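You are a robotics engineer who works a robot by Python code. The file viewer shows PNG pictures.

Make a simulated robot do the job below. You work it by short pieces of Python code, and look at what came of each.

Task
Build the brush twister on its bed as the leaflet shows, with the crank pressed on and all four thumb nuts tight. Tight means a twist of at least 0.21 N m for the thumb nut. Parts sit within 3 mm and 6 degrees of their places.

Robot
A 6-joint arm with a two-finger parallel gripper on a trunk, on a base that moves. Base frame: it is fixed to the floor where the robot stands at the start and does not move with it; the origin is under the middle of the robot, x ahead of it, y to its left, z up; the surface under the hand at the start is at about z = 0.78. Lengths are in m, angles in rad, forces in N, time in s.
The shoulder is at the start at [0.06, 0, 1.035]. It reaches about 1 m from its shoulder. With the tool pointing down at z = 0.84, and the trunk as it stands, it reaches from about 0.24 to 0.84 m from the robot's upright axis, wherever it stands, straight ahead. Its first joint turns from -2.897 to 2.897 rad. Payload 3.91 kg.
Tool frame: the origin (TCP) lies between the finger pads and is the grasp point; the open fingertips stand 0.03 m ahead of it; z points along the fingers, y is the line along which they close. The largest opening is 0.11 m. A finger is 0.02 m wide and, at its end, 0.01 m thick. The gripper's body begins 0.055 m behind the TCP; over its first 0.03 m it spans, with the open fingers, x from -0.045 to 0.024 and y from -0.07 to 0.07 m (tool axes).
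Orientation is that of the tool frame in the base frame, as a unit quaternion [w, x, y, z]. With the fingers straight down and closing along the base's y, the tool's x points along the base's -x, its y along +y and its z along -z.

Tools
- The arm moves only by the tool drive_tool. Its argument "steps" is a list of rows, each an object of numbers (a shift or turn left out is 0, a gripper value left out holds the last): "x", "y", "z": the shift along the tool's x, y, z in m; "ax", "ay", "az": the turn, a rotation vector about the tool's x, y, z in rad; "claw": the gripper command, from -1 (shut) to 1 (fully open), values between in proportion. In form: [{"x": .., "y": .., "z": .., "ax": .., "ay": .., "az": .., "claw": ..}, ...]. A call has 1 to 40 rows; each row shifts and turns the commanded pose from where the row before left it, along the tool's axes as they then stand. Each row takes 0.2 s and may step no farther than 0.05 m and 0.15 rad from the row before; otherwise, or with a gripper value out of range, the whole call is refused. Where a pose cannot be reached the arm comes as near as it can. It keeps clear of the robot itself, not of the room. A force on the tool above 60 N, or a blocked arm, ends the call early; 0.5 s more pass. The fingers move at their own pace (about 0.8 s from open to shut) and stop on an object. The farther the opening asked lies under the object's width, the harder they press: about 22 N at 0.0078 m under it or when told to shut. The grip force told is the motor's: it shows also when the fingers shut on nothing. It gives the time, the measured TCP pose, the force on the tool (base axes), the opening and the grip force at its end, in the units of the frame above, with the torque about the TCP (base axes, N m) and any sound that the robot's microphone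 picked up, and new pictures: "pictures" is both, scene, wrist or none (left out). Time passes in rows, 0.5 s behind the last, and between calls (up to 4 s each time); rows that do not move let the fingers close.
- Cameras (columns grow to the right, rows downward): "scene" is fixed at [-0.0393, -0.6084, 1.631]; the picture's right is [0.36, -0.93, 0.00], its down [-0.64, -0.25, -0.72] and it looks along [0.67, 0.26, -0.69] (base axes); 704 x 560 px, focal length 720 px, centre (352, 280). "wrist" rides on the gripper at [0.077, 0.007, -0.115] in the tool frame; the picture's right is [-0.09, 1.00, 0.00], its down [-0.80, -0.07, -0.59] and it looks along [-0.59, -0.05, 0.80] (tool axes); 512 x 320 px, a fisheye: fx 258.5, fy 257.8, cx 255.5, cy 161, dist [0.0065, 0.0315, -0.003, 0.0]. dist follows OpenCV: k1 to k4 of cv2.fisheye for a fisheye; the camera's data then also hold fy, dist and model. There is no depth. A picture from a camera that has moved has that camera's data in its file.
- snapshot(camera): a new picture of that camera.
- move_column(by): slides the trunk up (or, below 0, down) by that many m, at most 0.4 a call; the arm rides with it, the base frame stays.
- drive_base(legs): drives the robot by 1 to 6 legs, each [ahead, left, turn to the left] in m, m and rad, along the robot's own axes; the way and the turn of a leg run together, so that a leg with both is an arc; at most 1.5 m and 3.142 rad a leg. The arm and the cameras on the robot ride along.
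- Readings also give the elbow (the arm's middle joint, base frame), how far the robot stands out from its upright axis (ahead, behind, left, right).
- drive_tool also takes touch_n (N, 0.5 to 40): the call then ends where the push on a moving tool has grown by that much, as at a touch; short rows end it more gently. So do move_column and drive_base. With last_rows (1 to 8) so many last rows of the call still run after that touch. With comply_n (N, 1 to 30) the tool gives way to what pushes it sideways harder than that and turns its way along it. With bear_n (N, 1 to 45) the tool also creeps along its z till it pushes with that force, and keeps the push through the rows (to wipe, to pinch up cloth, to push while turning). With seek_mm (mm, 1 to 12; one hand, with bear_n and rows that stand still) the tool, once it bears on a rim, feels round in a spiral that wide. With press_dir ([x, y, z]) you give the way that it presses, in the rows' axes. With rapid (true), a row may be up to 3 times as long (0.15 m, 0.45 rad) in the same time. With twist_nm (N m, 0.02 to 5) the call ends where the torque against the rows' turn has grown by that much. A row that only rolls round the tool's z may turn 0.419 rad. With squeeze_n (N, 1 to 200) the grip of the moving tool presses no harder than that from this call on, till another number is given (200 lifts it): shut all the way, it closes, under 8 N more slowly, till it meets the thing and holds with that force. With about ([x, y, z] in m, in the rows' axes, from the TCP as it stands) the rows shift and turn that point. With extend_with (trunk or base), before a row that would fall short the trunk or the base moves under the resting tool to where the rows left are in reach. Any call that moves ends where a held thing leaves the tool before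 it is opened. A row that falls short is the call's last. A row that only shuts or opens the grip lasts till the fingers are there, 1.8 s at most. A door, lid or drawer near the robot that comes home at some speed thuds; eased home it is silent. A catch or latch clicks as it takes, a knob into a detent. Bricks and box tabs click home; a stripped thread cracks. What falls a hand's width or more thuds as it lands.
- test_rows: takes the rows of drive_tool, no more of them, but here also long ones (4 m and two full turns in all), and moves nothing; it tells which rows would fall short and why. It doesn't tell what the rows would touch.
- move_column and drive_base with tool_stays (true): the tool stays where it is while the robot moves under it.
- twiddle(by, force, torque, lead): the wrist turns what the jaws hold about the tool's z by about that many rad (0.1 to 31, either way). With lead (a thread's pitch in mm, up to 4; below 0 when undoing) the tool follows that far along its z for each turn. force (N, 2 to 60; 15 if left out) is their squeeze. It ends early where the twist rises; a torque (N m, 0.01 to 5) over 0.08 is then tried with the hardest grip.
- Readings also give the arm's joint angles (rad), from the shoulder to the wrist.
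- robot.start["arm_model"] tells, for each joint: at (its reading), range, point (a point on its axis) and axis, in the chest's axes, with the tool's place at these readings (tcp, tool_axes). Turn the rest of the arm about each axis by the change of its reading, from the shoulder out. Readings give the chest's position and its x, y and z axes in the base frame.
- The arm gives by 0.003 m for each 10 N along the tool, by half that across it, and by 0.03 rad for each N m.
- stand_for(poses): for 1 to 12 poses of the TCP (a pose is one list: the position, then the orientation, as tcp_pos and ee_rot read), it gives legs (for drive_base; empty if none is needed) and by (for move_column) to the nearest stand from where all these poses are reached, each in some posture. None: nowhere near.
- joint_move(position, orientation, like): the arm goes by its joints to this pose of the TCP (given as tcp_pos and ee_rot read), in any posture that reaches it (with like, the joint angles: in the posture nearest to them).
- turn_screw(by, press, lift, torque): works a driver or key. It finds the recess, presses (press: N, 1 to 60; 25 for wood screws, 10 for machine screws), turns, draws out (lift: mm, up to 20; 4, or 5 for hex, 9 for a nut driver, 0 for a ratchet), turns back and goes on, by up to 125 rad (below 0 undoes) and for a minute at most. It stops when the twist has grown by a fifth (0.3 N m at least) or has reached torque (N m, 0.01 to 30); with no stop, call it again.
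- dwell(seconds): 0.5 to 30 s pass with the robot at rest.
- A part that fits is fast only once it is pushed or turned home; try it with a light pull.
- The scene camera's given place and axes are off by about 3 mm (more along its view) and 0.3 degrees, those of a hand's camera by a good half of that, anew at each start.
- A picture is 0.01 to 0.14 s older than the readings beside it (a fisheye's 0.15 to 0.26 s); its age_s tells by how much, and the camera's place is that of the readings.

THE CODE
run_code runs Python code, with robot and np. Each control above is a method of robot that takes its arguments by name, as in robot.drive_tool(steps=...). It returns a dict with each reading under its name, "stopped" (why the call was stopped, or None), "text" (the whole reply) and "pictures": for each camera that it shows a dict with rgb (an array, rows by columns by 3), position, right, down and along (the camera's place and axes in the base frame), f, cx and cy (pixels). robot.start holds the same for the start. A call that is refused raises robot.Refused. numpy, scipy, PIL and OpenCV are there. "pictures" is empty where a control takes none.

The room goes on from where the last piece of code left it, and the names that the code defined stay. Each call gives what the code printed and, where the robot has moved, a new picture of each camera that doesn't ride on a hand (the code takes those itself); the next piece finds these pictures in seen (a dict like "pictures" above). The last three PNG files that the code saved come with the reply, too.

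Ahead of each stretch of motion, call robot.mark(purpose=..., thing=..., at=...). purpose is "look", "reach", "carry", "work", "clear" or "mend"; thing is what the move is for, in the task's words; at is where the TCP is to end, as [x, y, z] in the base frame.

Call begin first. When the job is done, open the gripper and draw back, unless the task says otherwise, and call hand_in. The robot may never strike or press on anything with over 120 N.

Request:
begin()

```text
The code runs in /workdir/runs/start0.
t: 0.0
tcp_pos: [0.4361, -0.0536, 1.0324]
ee_rot: [0.0, 0.0, 1.0, 0.0]
force: [0.9, 0.4, 0.2]
wrist_torque: [-0.02, 0.0, 0.01]
finger_gap: 0.1102
gripper_force: 0.1
joint angles: [-0.03, 0.314, 0.0, 1.775, 0.0, 1.052, 0.03]
elbow: [0.1447, 0.0025, 1.4593]
trunk travel left (down, up): [-0.45, 0.09]
robot x, y, heading: [0.0024, -0.0, 0.001]
stands out: [0.48, 0.28, 0.28, 0.28]
chest position: [-0.0002, -0.0008, 1.0352]
chest axes: [[1.0, 0.0, -0.0006], [0.0, 1.0, 0.0001], [0.0006, -0.0001, 1.0]]
at 0 s; pictures: scene
```

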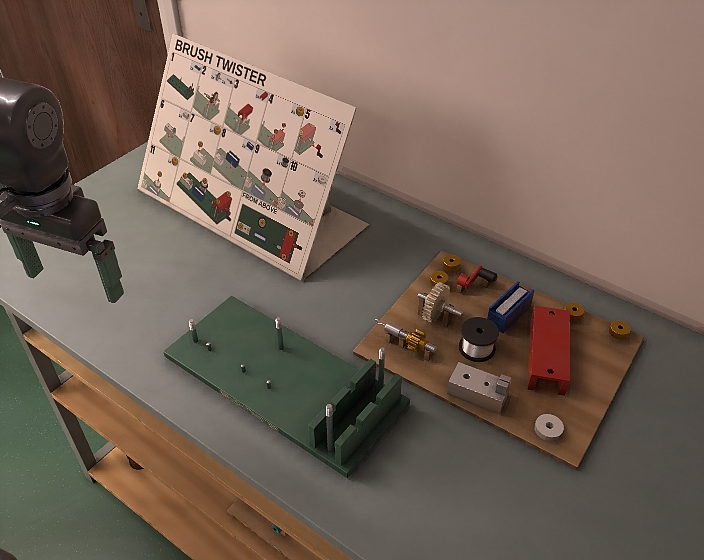

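```python
import numpy as np, cv2
from PIL import Image
print({k:(v if k not in('pictures',) else None) for k,v in robot.start.items()})
p=robot.start['pictures']
for k,v in p.items(): print(k,{a:b for a,b in v.items() if a!='rgb'})
s=p['scene']['rgb']
Image.fromarray(s[20:300,120:380]).resize((1300,1400),Image.LANCZOS).save('a.png')
Image.fromarray(s[230:480,340:660]).resize((1440,1125),Image.LANCZOS).save('b.png')
w=robot.snapshot(camera='wrist')
print({a:b for a,b in w['pictures']['wrist'].items() if a!='rgb'})
Image.fromarray(w['pictures']['wrist']['rgb']).resize((1024,640),Image.LANCZOS).save('c.png')
```

```text
{'stopped': None, 'text': 't: 0.0\ntcp_pos: [0.4361, -0.0536, 1.0324]\nee_rot: [0.0, 0.0, 1.0, 0.0]\nforce: [0.9, 0.4, 0.2]\nwrist_torque: [-0.02, 0.0, 0.01]\nfinger_gap: 0.1102\ngripper_force: 0.1\njoint angles: [-0.03, 0.314, 0.0, 1.775, 0.0, 1.052, 0.03]\nelbow: [0.1447, 0.0025, 1.4593]\ntrunk travel left (down, up): [-0.45, 0.09]\nrobot x, y, heading: [0.0024, -0.0, 0.001]\nstands out: [0.48, 0.28, 0.28, 0.28]\nchest position: [-0.0002, -0.0008, 1.0352]\nchest axes: [[1.0, 0.0, -0.0006], [0.0, 1.0, 0.0001], [0.0006, -0.0001, 1.0]]', 't': 0.0, 'tcp_pos': [0.4361, -0.0536, 1.0324], 'ee_rot': [0.0, 0.0, 1.0, 0.0], 'force': [0.9, 0.4, 0.2], 'wrist_torque': [-0.02, 0.0, 0.01], 'finger_gap': 0.1102, 'gripper_force': 0.1, 'joint angles': [-0.03, 0.314, 0.0, 1.775, 0.0, 1.052, 0.03], 'elbow': [0.1447, 0.0025, 1.4593], 'trunk travel left (down, up)': [-0.45, 0.09], 'robot x, y, heading': [0.0024, -0.0, 0.001], 'stands out': [0.48, 0.28, 0.28, 0.28], 'chest position': [-0.0002, -0.0008, 1.0352], 'chest axes': [[1.0, 0.0, -0.0006], [0.0, 1.0, 0.0001], [0.0006, -0.0001, 1.0]], 'pictures': None, 'arm_model': {'at': [-0.02985, 0.31398, 0.0, 1.7757, -0.00017, 1.05208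, 0.03002], 'range': [[-2.86234, 2.86234], [-1.46608, 2.05949], [0.0, 0.0], [0.03491, 2.6529], [-2.86234, 2.86234], [-2.00713, 2.00713], [-3.00197, 3.00197]], 'point': [[0.0595, 0.0001, -0.1798], [0.0594, 0.0001, 0.0002], [0.0991, 0.0013, 0.1229], [0.1443, 0.0026, 0.4246], [0.2196, 0.0049, 0.3241], [0.4341, -0.0539, 0.2029], [0.4342, -0.0539, 0.1329]], 'axis': [[0.0006, -0.0001, -1.0], [-0.0298, 0.9996, -0.0001], [0.0, 0.0, 0.0], [-0.0298, 0.9996, -0.0001], [0.8683, 0.0259, -0.4954], [-0.0299, 0.9996, -0.0002], [0.0005, -0.0002, -1.0]], 'slides': [False, False, False, False, False, False, False], 'tcp': [0.4342, -0.0539, -0.0021], 'tool_axes': [[-1.0, 0.0001, -0.0005], [0.0001, 1.0, -0.0002], [0.0005, -0.0002, -1.0]]}}
scene {'position': array([-0.0393, -0.6084,  1.631 ]), 'right': array([ 0.3633, -0.9317,  0.    ]), 'down': array([-0.6445, -0.2513, -0.7221]), 'along': array([ 0.6728,  0.2623, -0.6918]), 'f': 719.7, 'cx': 352.0, 'cy': 280.0, 'age_s': 0.13}
wrist {'position': array([ 0.3581, -0.0479,  1.1471]), 'right': array([ 0.088 ,  0.9961, -0.001 ]), 'down': array([ 0.8011, -0.0702,  0.5945]), 'along': array([ 0.5921, -0.0531, -0.8041]), 'f': 258.5, 'cx': 255.5, 'cy': 161.0, 'fy': 257.8, 'dist': array([ 0.0065,  0.0315, -0.003 ,  0.    ]), 'model': 'fisheye', 'age_s': 0.217}
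{'position': array([ 0.3581, -0.0479,  1.1471]), 'right': array([ 0.088 ,  0.9961, -0.001 ]), 'down': array([ 0.8011, -0.0702,  0.5945]), 'along': array([ 0.5921, -0.0531, -0.8041]), 'f': 258.5, 'cx': 255.5, 'cy': 161.0, 'fy': 257.8, 'dist': array([ 0.0065,  0.0315, -0.003 ,  0.    ]), 'model': 'fisheye', 'age_s': 0.217}
at 0 s; pictures: a.png, b.png, c.png
```

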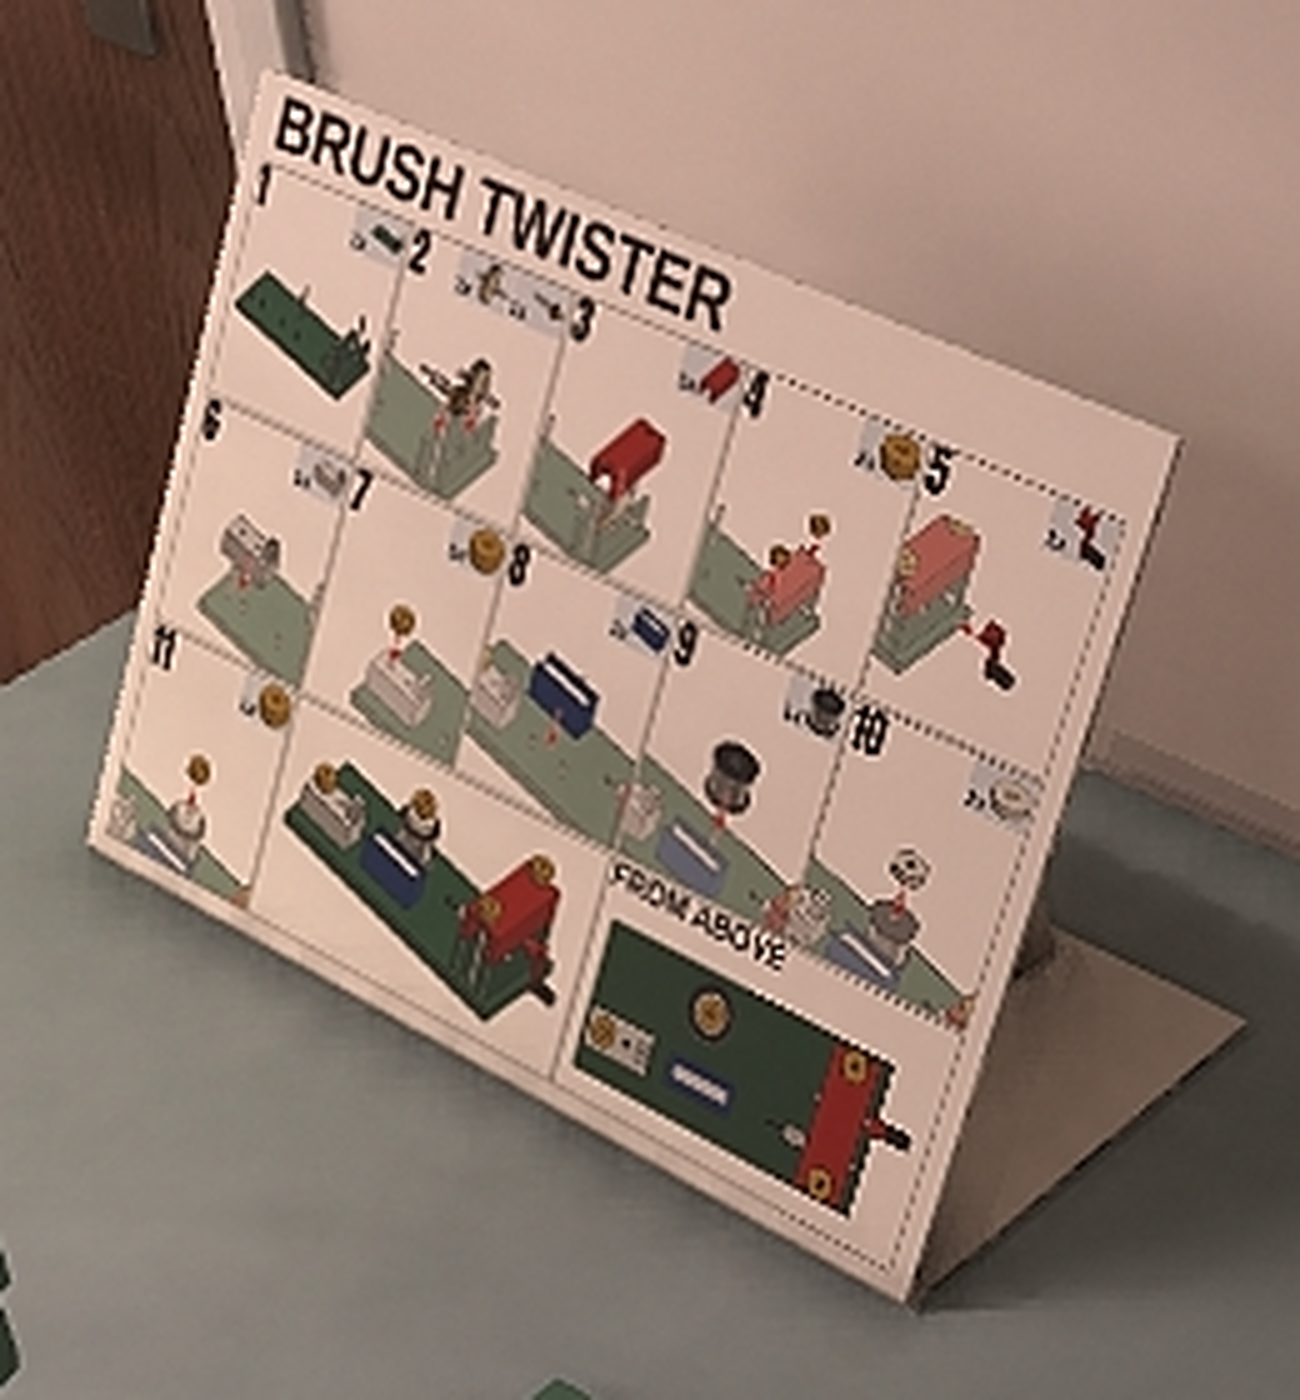

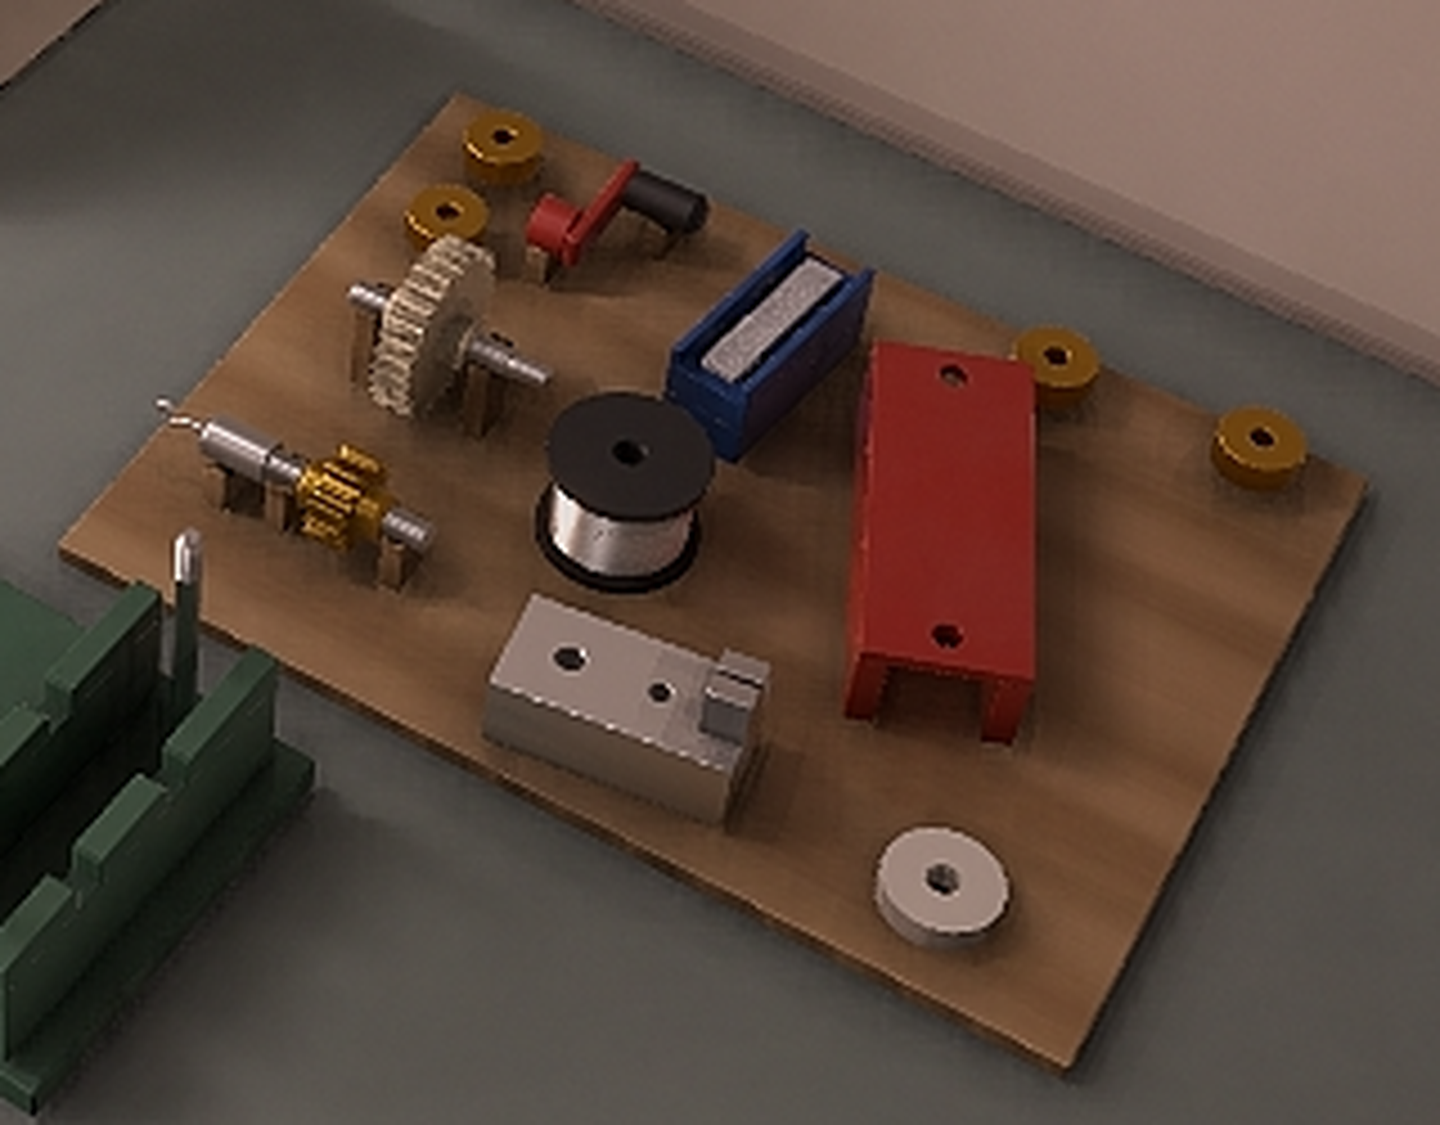

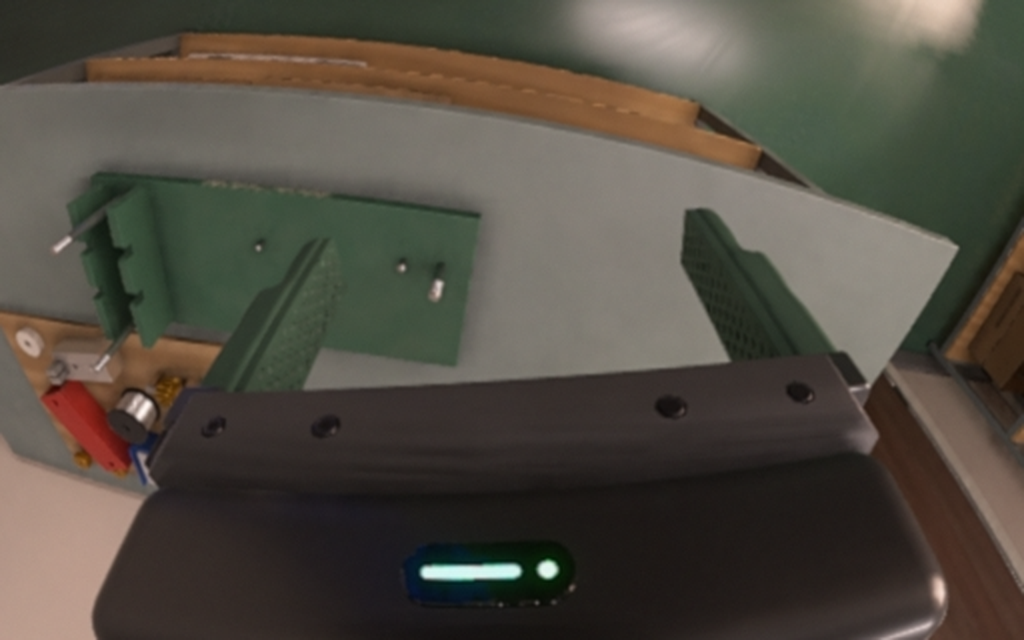

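```python
from scipy.spatial.transform import Rotation as Rot
def ray(c,u,v):
    if c.get('model')=='fisheye':
        pts=cv2.fisheye.undistortPoints(np.array([[[u,v]]],float),np.array([[c['f'],0,c['cx']],[0,c['fy'],c['cy']],[0,0,1]]),np.array(c['dist']))[0,0]
        x,y=pts
    else: x=(u-c['cx'])/c['f']; y=(v-c['cy'])/c['f']
    d=np.array(c['along'])+x*np.array(c['right'])+y*np.array(c['down'])
    return d/np.linalg.norm(d)
def unp(c,u,v,z):
    d=ray(c,u,v); p=np.array(c['position']); return p+d*(z-p[2])/d[2]
def proj(c,P):
    P=np.asarray(P,float); q=P-np.array(c['position'])
    X=q@np.array(c['right']);Y=q@np.array(c['down']);Z=q@np.array(c['along'])
    if c.get('model')=='fisheye':
        r=np.hypot(X,Y)+1e-12; th=np.arctan2(r,Z); k=c['dist']
        td=th*(1+k[0]*th**2+k[1]*th**4+k[2]*th**6+k[3]*th**8)
        return np.stack([c['cx']+c['f']*td*X/r,c['cy']+c['fy']*td*Y/r],-1)
    return np.stack([c['cx']+c['f']*X/Z,c['cy']+c['f']*Y/Z],-1)
S0=robot.start['pictures']['scene']; W0=w['pictures']['wrist']
sn=[robot.snapshot(camera='scene')['pictures']['scene']['rgb'].astype(float) for i in range(6)]
print([np.abs(a-sn[0]).mean() for a in sn], np.abs(sn[0]-s).mean())
avg=np.mean(sn,0).astype(np.uint8)
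src=np.float32([[120+265/5,20+70/5],[120+1182/5,20+437/5],[120+908/5,20+1303/5],[120+88/5,20+845/5]])-0.4
H=cv2.getPerspectiveTransform(src,np.float32([[0,0],[1800,0],[1800,1350],[0,1350]]))
L=cv2.warpPerspective(avg,H,(1800,1350),flags=cv2.INTER_LANCZOS4)
Image.fromarray(L).save('a.png')
Image.fromarray(avg[280:490,150:430]).resize((1400,1050),Image.LANCZOS).save('b.png')
for nm,uv in dict(bedFL=(164,356),bedBL=(233,297),bedFR=(348,476),bedBR=(410,405),trayFL=(353,353),trayBL=(441,252),trayBR=(644,338),trayFR=(577,467),leafL=(138,190),leafR=(302,281)).items():
    print(nm,unp(S0,*uv,0.785).round(4))
```

```text
[np.float64(0.0), np.float64(0.7985786999458875), np.float64(0.7973493303571428), np.float64(0.7977408008658009), np.float64(0.7980764678030303), np.float64(0.7987215909090909)] 0.7988230519480519
bedFL [ 0.5223 -0.0806  0.785 ]
bedBL [ 0.6738 -0.1186  0.785 ]
bedFR [ 0.4323 -0.4189  0.785 ]
bedBR [ 0.5716 -0.4598  0.785 ]
trayFL [ 0.633 -0.348  0.785]
trayBL [ 0.9075 -0.4085  0.785 ]
trayBR [ 0.8273 -0.7618  0.785 ]
trayFR [ 0.5561 -0.6991  0.785 ]
leafL [0.8684 0.1944 0.785 ]
leafR [ 0.7504 -0.2095  0.785 ]
at 0 s; pictures: a.png, b.png
```

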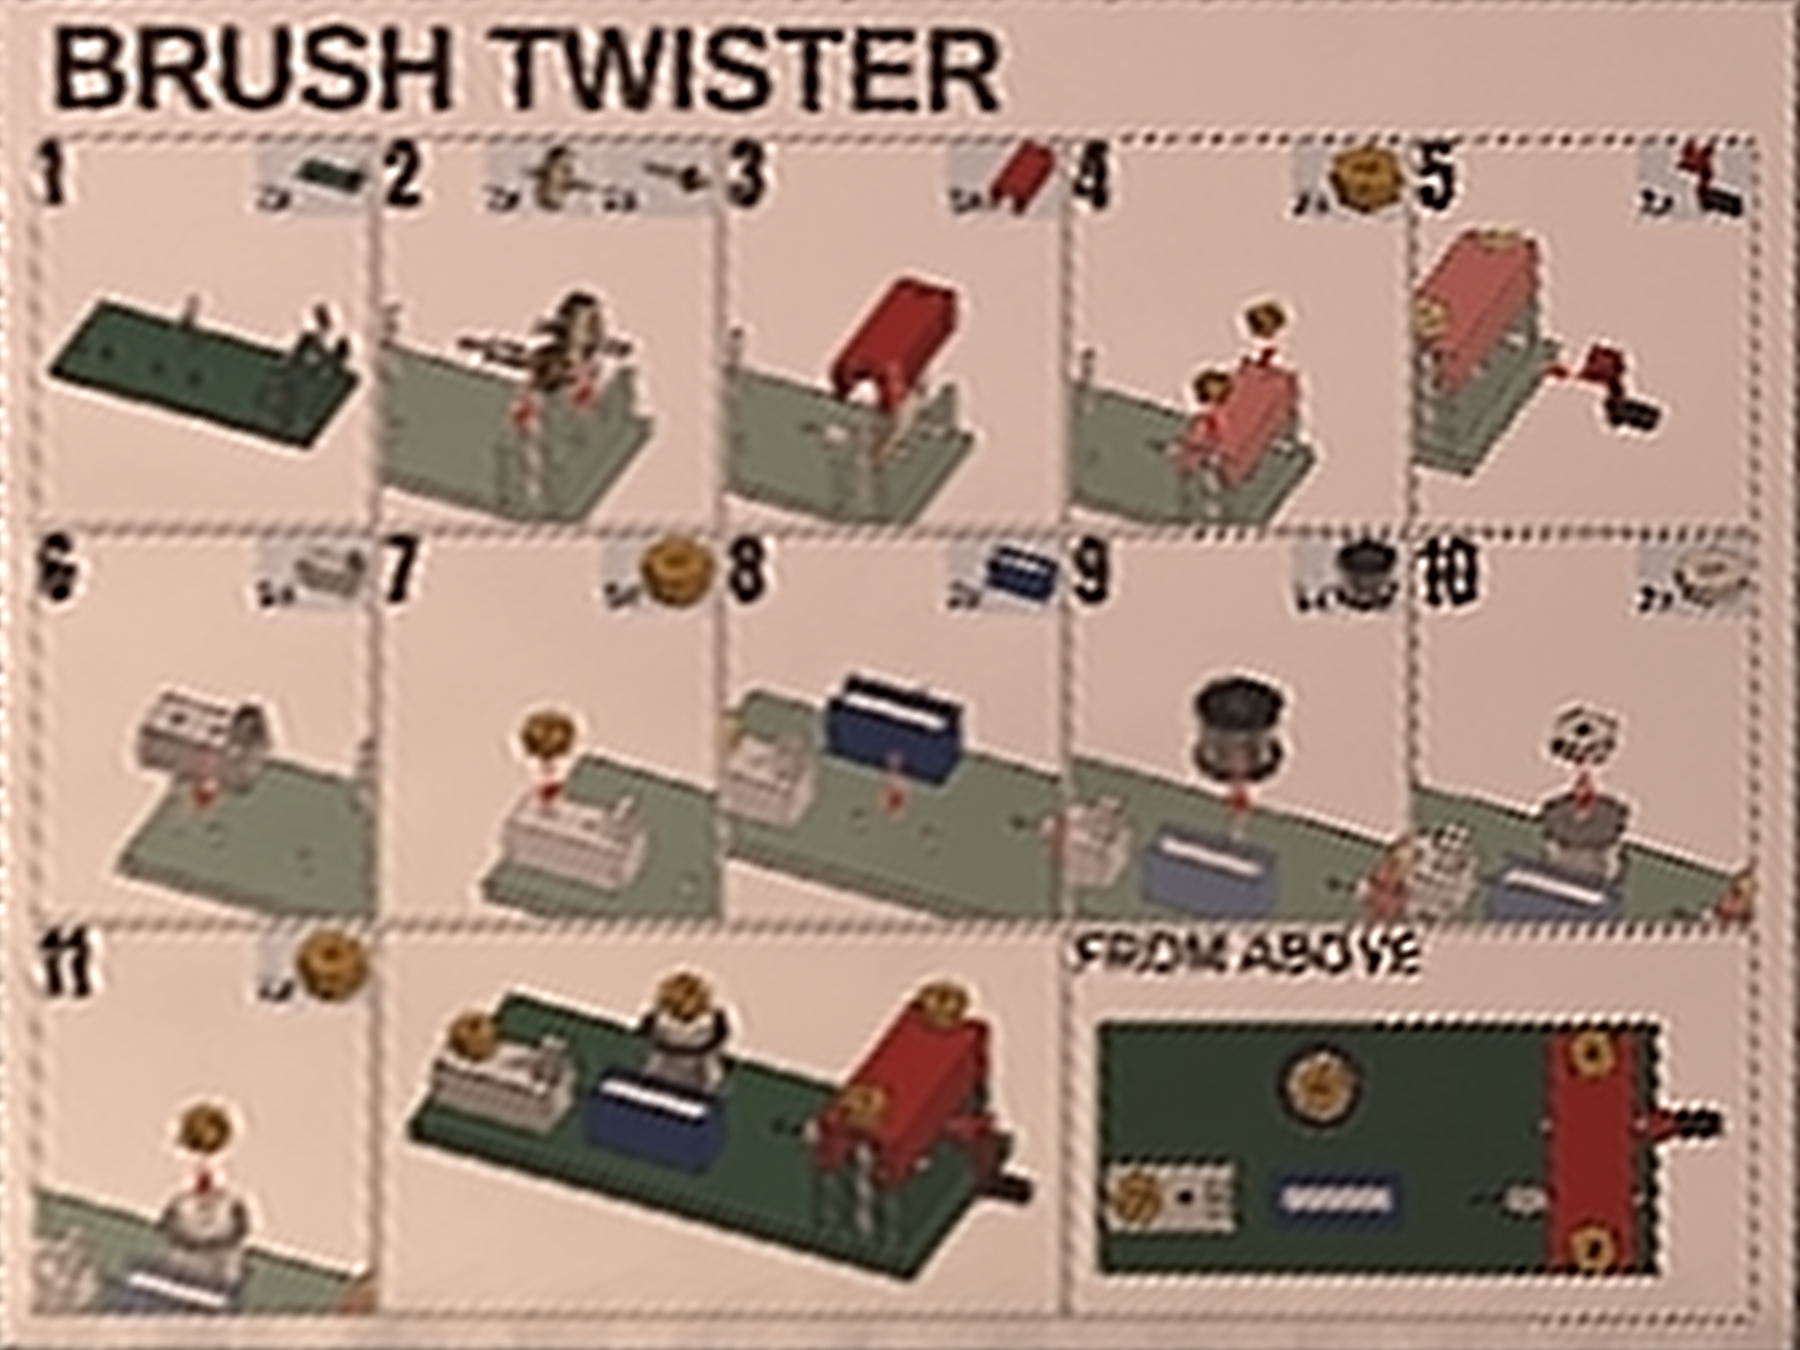

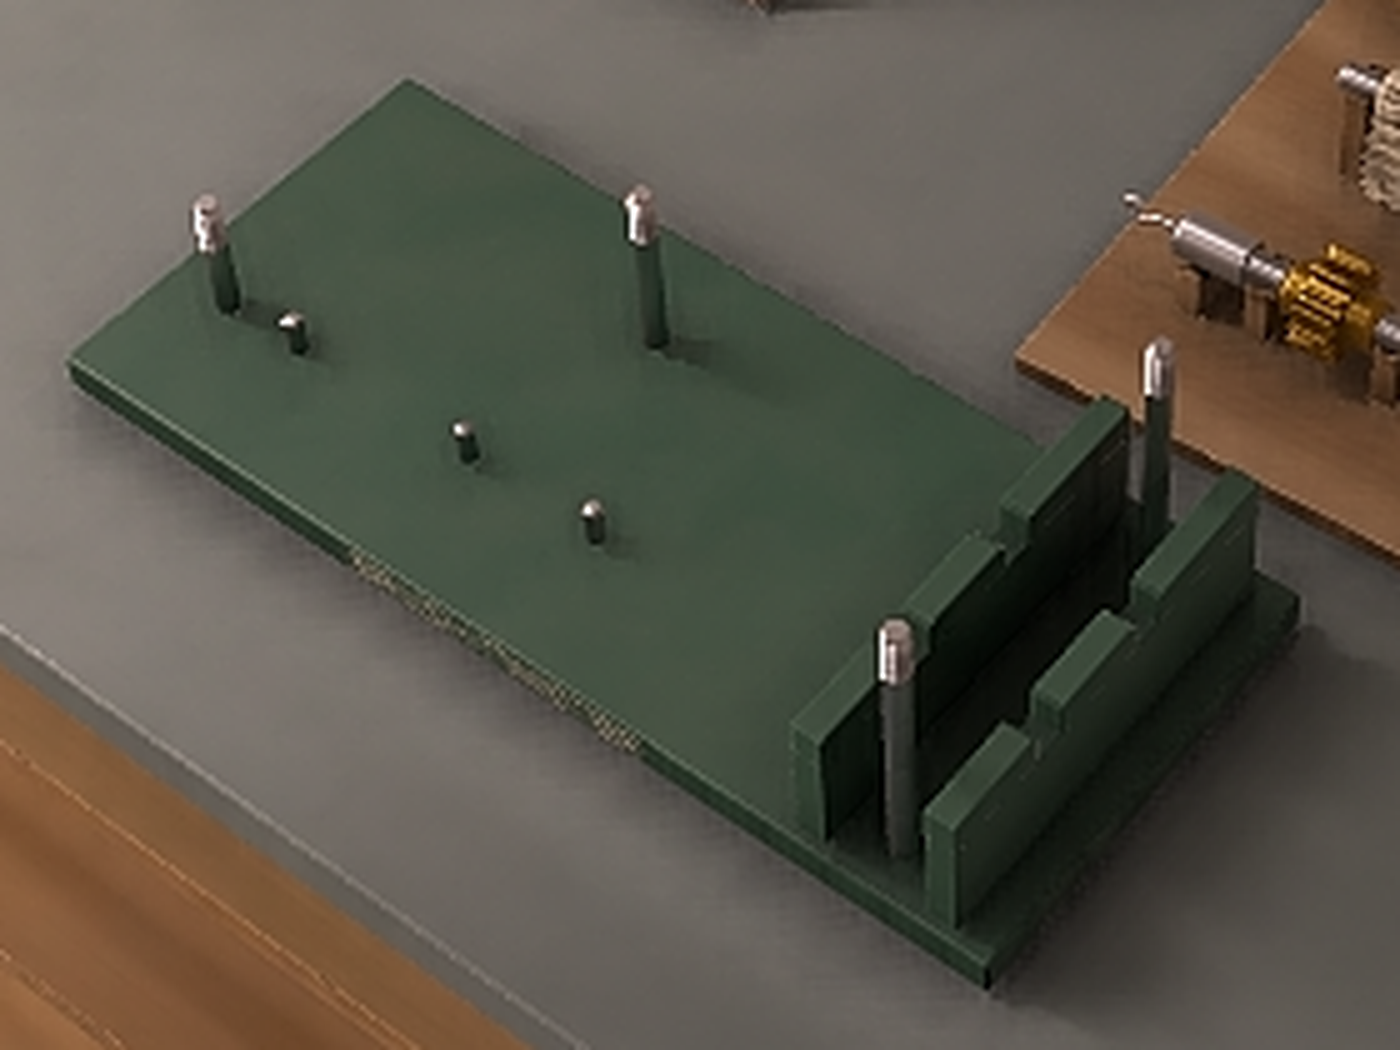

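```python
sn+= [robot.snapshot(camera='scene')['pictures']['scene']['rgb'].astype(float) for i in range(10)]
avg=np.mean(sn,0)
S0=dict(S0); S0['rgb']=avg
def crop(c,box,sc,name=None,gamma=0.75,pts=None,grid=True,lines=None):
    x0,y0,x1,y1=box
    im=np.clip(c['rgb'],0,255).astype(np.float32)
    im=255*(im/255)**gamma
    M=np.float32([[sc,0,-(x0-0.0)*sc],[0,sc,-(y0-0.0)*sc]])
    o=cv2.warpAffine(im,M,(int((x1-x0)*sc),int((y1-y0)*sc)),flags=cv2.INTER_CUBIC)
    o=np.ascontiguousarray(np.clip(o,0,255).astype(np.uint8))
    if grid:
        st=10 if sc>=5 else 20
        for x in range(int(np.ceil(x0/st)*st),int(x1),st):
            X=int((x-x0)*sc); cv2.line(o,(X,0),(X,10),(255,255,0),1); cv2.putText(o,str(x),(X+2,22),0,0.42,(255,255,0),1)
        for y in range(int(np.ceil(y0/st)*st),int(y1),st):
            Y=int((y-y0)*sc); cv2.line(o,(0,Y),(10,Y),(255,255,0),1); cv2.putText(o,str(y),(12,Y+4),0,0.42,(255,255,0),1)
    if pts is not None:
        for q in proj(c,np.array(pts)):
            cv2.drawMarker(o,(int(round((q[0]-x0)*sc)),int(round((q[1]-y0)*sc))),(0,255,255),cv2.MARKER_CROSS,9,1)
    if lines is not None:
        for l in lines:
            q=(proj(c,np.array(l))-[x0,y0])*sc
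            cv2.polylines(o,[np.round(q*16).astype(np.int32)],False,(0,255,255),1,cv2.LINE_AA,4)
    if name: Image.fromarray(o).save(name)
    return o
crop(S0,(365,245,505,365),10,'a.png')
crop(S0,(440,275,640,450),7,'b.png')
crop(S0,(0,270,360,560),4,'c.png')
th=np.radians(-15); ev=np.array([np.cos(th),np.sin(th),0]); el=np.array([-np.sin(th),np.cos(th),0])
def vl(p): return np.array([p@ev,p@el,p[2]]).round(4)
for uv in [(150,404),(265,489),(20,312)]: print(vl(unp(S0,*uv,0.78)))
for uv in [(452,261),(439,277),(575,309),(620,326),(549,425)]: print(unp(S0,*uv,0.795).round(3),vl(unp(S0,*uv,0.795)))
```

```text
[0.4529 0.0101 0.78  ]
[ 0.4485 -0.2146  0.78  ]
[0.4535 0.3203 0.78  ]
[ 0.881 -0.435  0.795] [ 0.9633 -0.1923  0.795 ]
[ 0.834 -0.425  0.795] [ 0.9156 -0.1952  0.795 ]
[ 0.841 -0.651  0.795] [ 0.9811 -0.4108  0.795 ]
[ 0.829 -0.722  0.795] [ 0.9882 -0.4832  0.795 ]
[ 0.602 -0.652  0.795] [ 0.7503 -0.4736  0.795 ]
at 0 s; pictures: a.png, b.png, c.png
```

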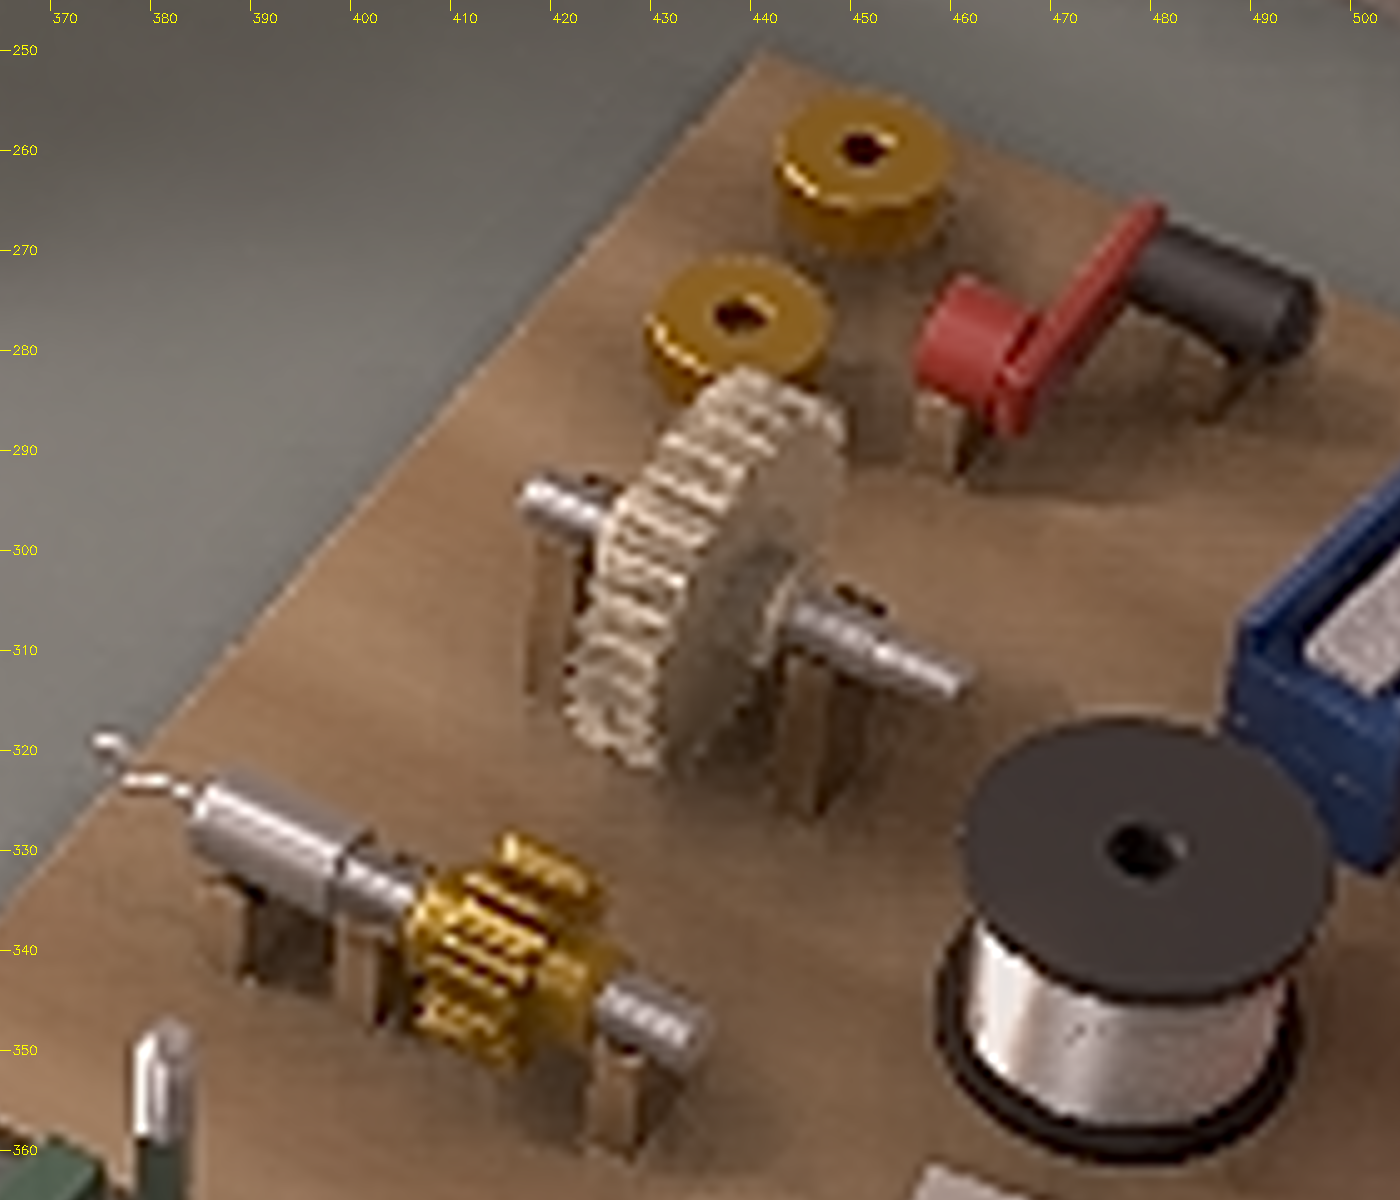

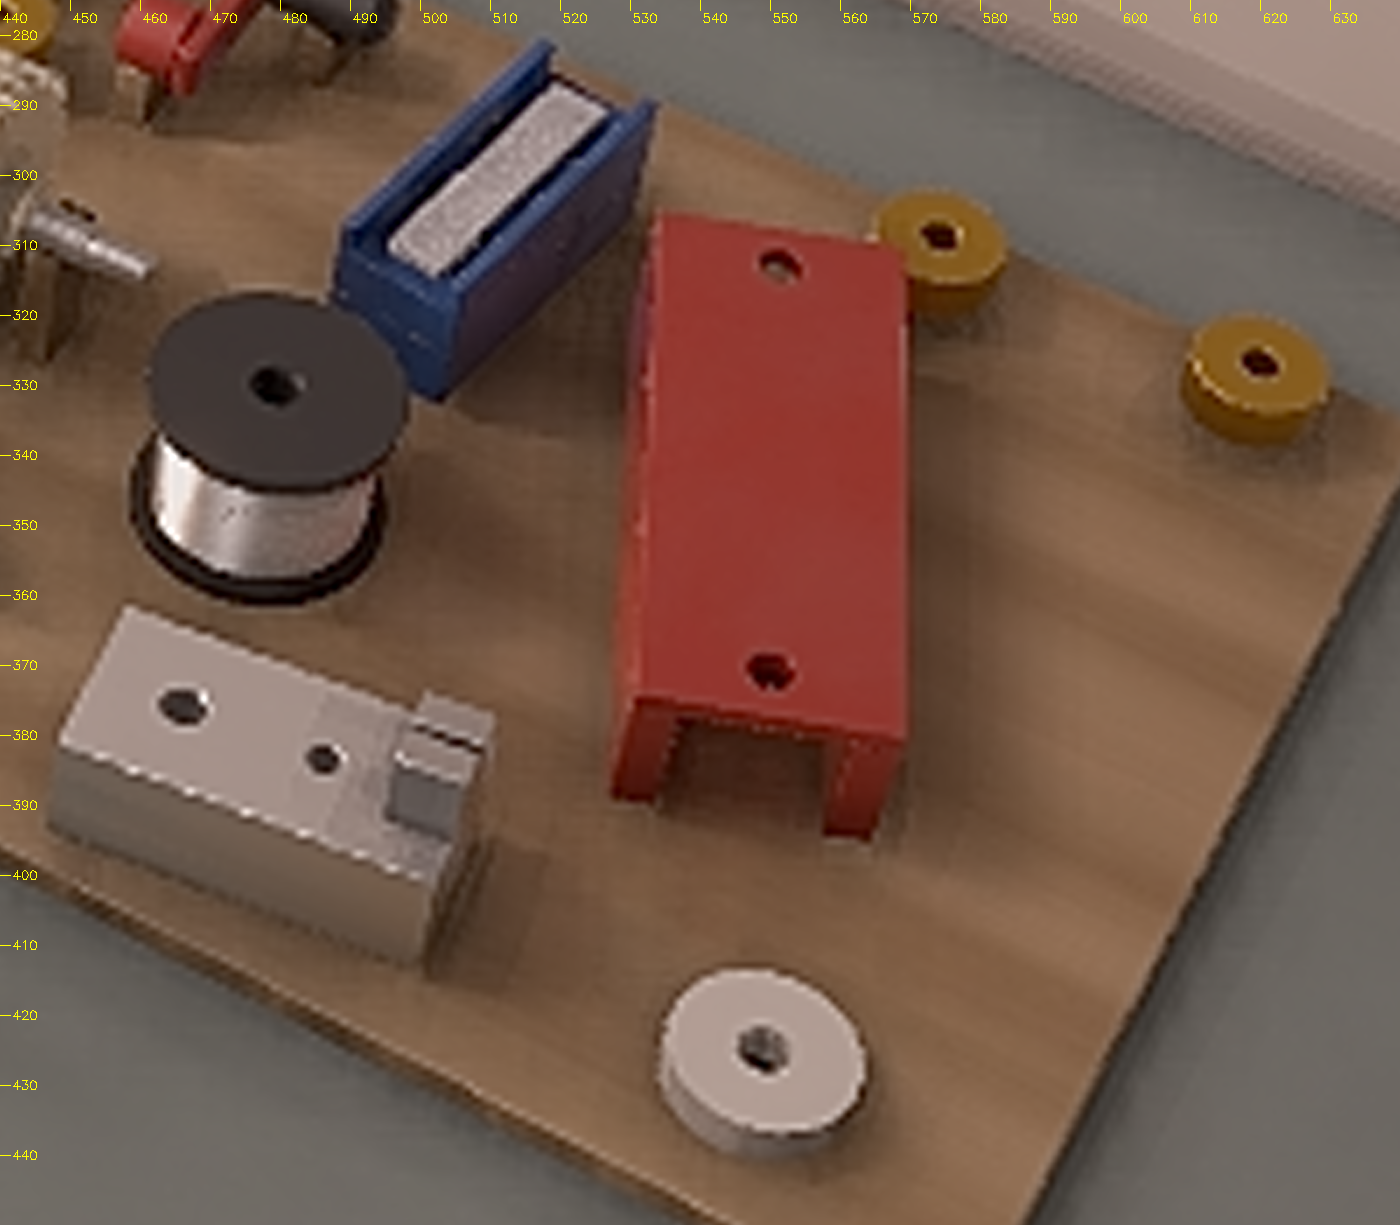

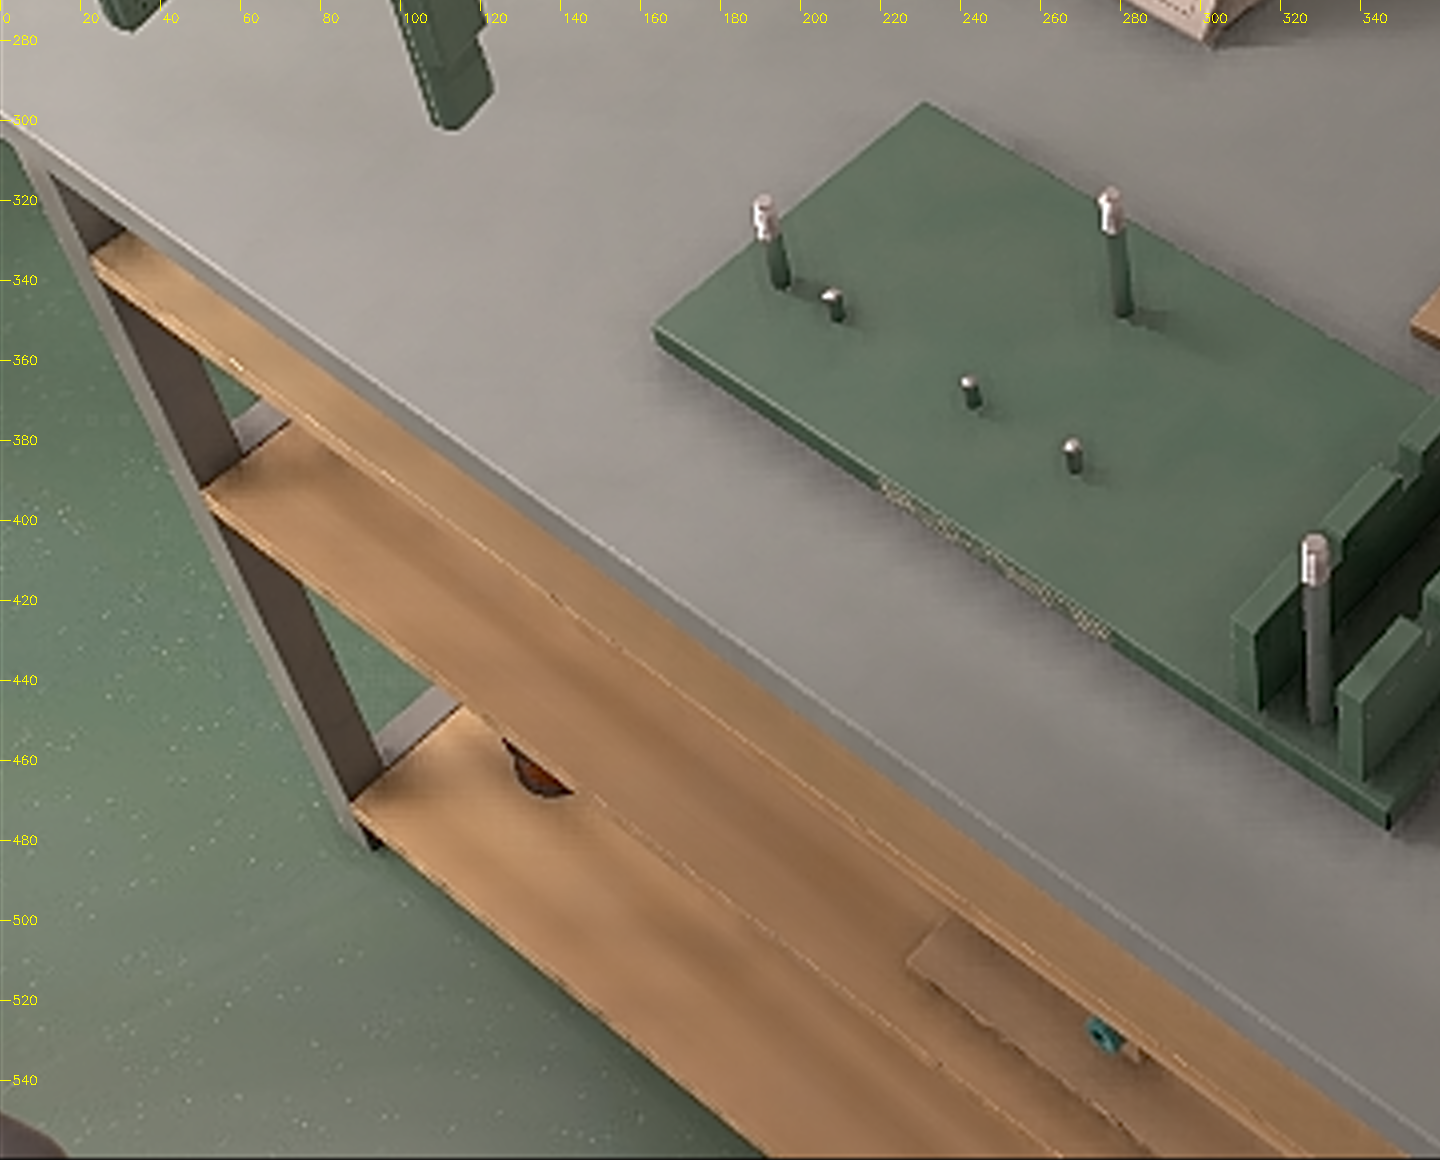

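```python
a=unp(S0,0,297.5,0.78);b=unp(S0,360,557,0.78); print(a,b,np.degrees(np.arctan2(*(a-b)[[1,0]]))-90, vl(a),vl(b))
# shelf edges / leg foot
print('leg foot',vl(unp(S0,92,482,0.0)))
# wall
for uv in [(560,272),(630,301)]: print('table back',vl(unp(S0,*uv,0.78)))
def quat_yaw(yaw):
    R=Rot.from_euler('z',yaw)*Rot.from_quat([0,1,0,0]); q=R.as_quat(); return [q[3],q[0],q[1],q[2]]
def P(v,l,z): return v*ev+l*el+np.array([0,0,z])
poses=[list(P(0.988,-0.483,0.82))+quat_yaw(th),list(P(0.963,-0.192,0.82))+quat_yaw(th),list(P(0.988,-0.483,0.90))+quat_yaw(th),list(P(0.57,0.04,0.88))+quat_yaw(th),list(P(0.54,-0.25,0.95))+quat_yaw(th)]
r=robot.stand_for(poses=[[float(x) for x in p] for p in poses]); print(r['text'])
bed={'studL':(196,342),'pin1':(210,350),'pin2':(243.5,372),'pin3':(269,388),'studS':(281,349),'studF':(330.5,451),'FL':(163.5,352),'BL':(231.5,295.5),'FR':(347.5,473),'BR':(409.5,400)}
for k,uv in bed.items(): print(k,vl(unp(S0,*uv,0.79)))
crop(S0,(295,335,425,485),9,'a.png')
```

```text
[0.53587393 0.24562169 0.78      ] [ 0.3369856  -0.47218149  0.78      ] -15.48694573608877 [0.454  0.3759 0.78  ] [ 0.4477 -0.3689  0.78  ]
leg foot [ 0.5054  0.503  -0.    ]
table back [ 1.0645 -0.35    0.78  ]
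table back [ 1.0679 -0.4734  0.78  ]
legs: None
by: None
studL [0.5719 0.0345 0.79  ]
pin1 [0.573  0.0055 0.79  ]
pin2 [ 0.5715 -0.0652  0.79  ]
pin3 [ 0.5715 -0.1154  0.79  ]
studS [ 0.639 -0.081  0.79 ]
studF [ 0.5402 -0.2528  0.79  ]
FL [0.528 0.06  0.79 ]
BL [0.6793 0.0604 0.79  ]
FR [ 0.5268 -0.2913  0.79  ]
BR [ 0.6749 -0.2926  0.79  ]
at 0 s; pictures: scene, a.png
```

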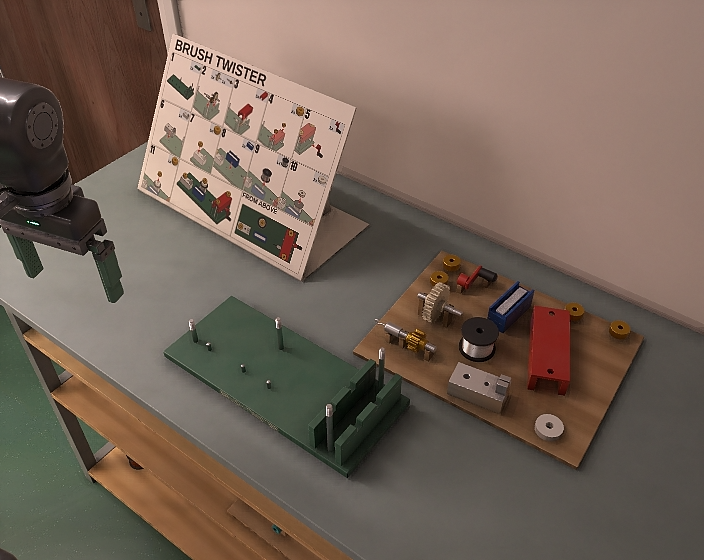

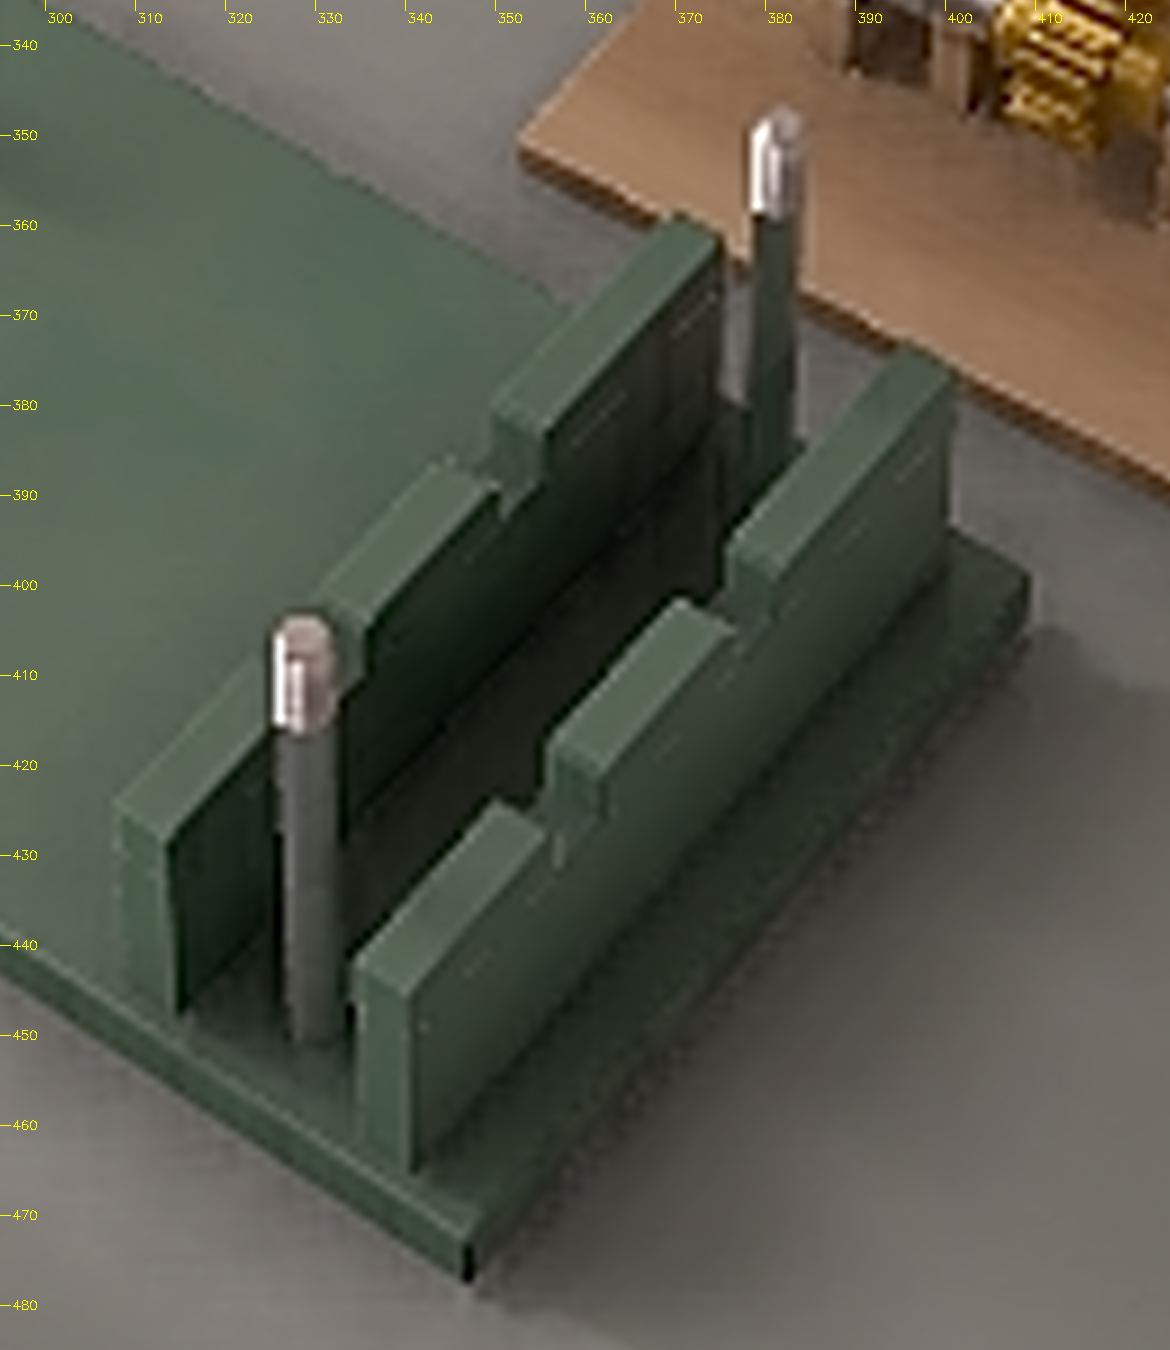

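```python
for z in np.arange(0,0.8,0.1):
    print(round(z,1),[round(float(np.hypot(*unp(S0,*uv,z)[:2])),3) for uv in [(0,548),(8,552),(16,559)]])
def sf(ps):
    r=robot.stand_for(poses=[[float(x) for x in list(P(*p))+quat_yaw(th)] for p in ps]); print(ps,r['text'].replace('\n',' '))
sf([(0.988,-0.483,0.82)])
sf([(0.963,-0.192,0.82)])
sf([(0.963,-0.192,0.82),(0.988,-0.483,0.82)])
sf([(0.963,-0.192,0.82),(0.988,-0.483,0.82),(0.57,0.04,0.88)])
sf([(0.963,-0.192,0.82),(0.988,-0.483,0.82),(0.54,-0.25,0.95)])
sf([(0.54,-0.25,0.95),(0.57,0.04,0.88)])
# shelf heights along the leg
foot=unp(S0,92,482,0.0)
for uv in [(23,336),(51,393),(88,472)]:
    d=ray(S0,*uv);p=S0['position']; t=np.hypot(*(foot-p)[:2])/np.hypot(*d[:2]); print(vl(p+t*d))
for z in (0.05,0.1,0.15):
    print(z,vl(unp(S0,88,472,z)),vl(unp(S0,192,559,z)))
```

```text
0.0 [0.599, 0.58, 0.555]
0.1 [0.533, 0.516, 0.493]
0.2 [0.469, 0.454, 0.432]
0.3 [0.406, 0.393, 0.374]
0.4 [0.346, 0.335, 0.32]
0.5 [0.29, 0.283, 0.271]
0.6 [0.242, 0.238, 0.231]
0.7 [0.208, 0.208, 0.206]
[(0.988, -0.483, 0.82)] legs: [[0.375, -1.2, 0.0]] by: 0.0
[(0.963, -0.192, 0.82)] legs: [[0.15, -0.15, 0.0]] by: 0.0
[(0.963, -0.192, 0.82), (0.988, -0.483, 0.82)] legs: None by: None
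[(0.963, -0.192, 0.82), (0.988, -0.483, 0.82), (0.57, 0.04, 0.88)] legs: None by: None
[(0.963, -0.192, 0.82), (0.988, -0.483, 0.82), (0.54, -0.25, 0.95)] legs: None by: None
[(0.54, -0.25, 0.95), (0.57, 0.04, 0.88)] legs: [] by: 0.0
[0.5055 0.5029 0.5534]
[0.5073 0.5023 0.366 ]
[0.5068 0.5025 0.0457]
0.05 [0.5058 0.4995 0.05  ] [0.5006 0.1309 0.05  ]
0.1 [0.4935 0.4648 0.1   ] [0.4886 0.1078 0.1   ]
0.15 [0.4813 0.4301 0.15  ] [0.4765 0.0848 0.15  ]
at 0 s; pictures: scene
```

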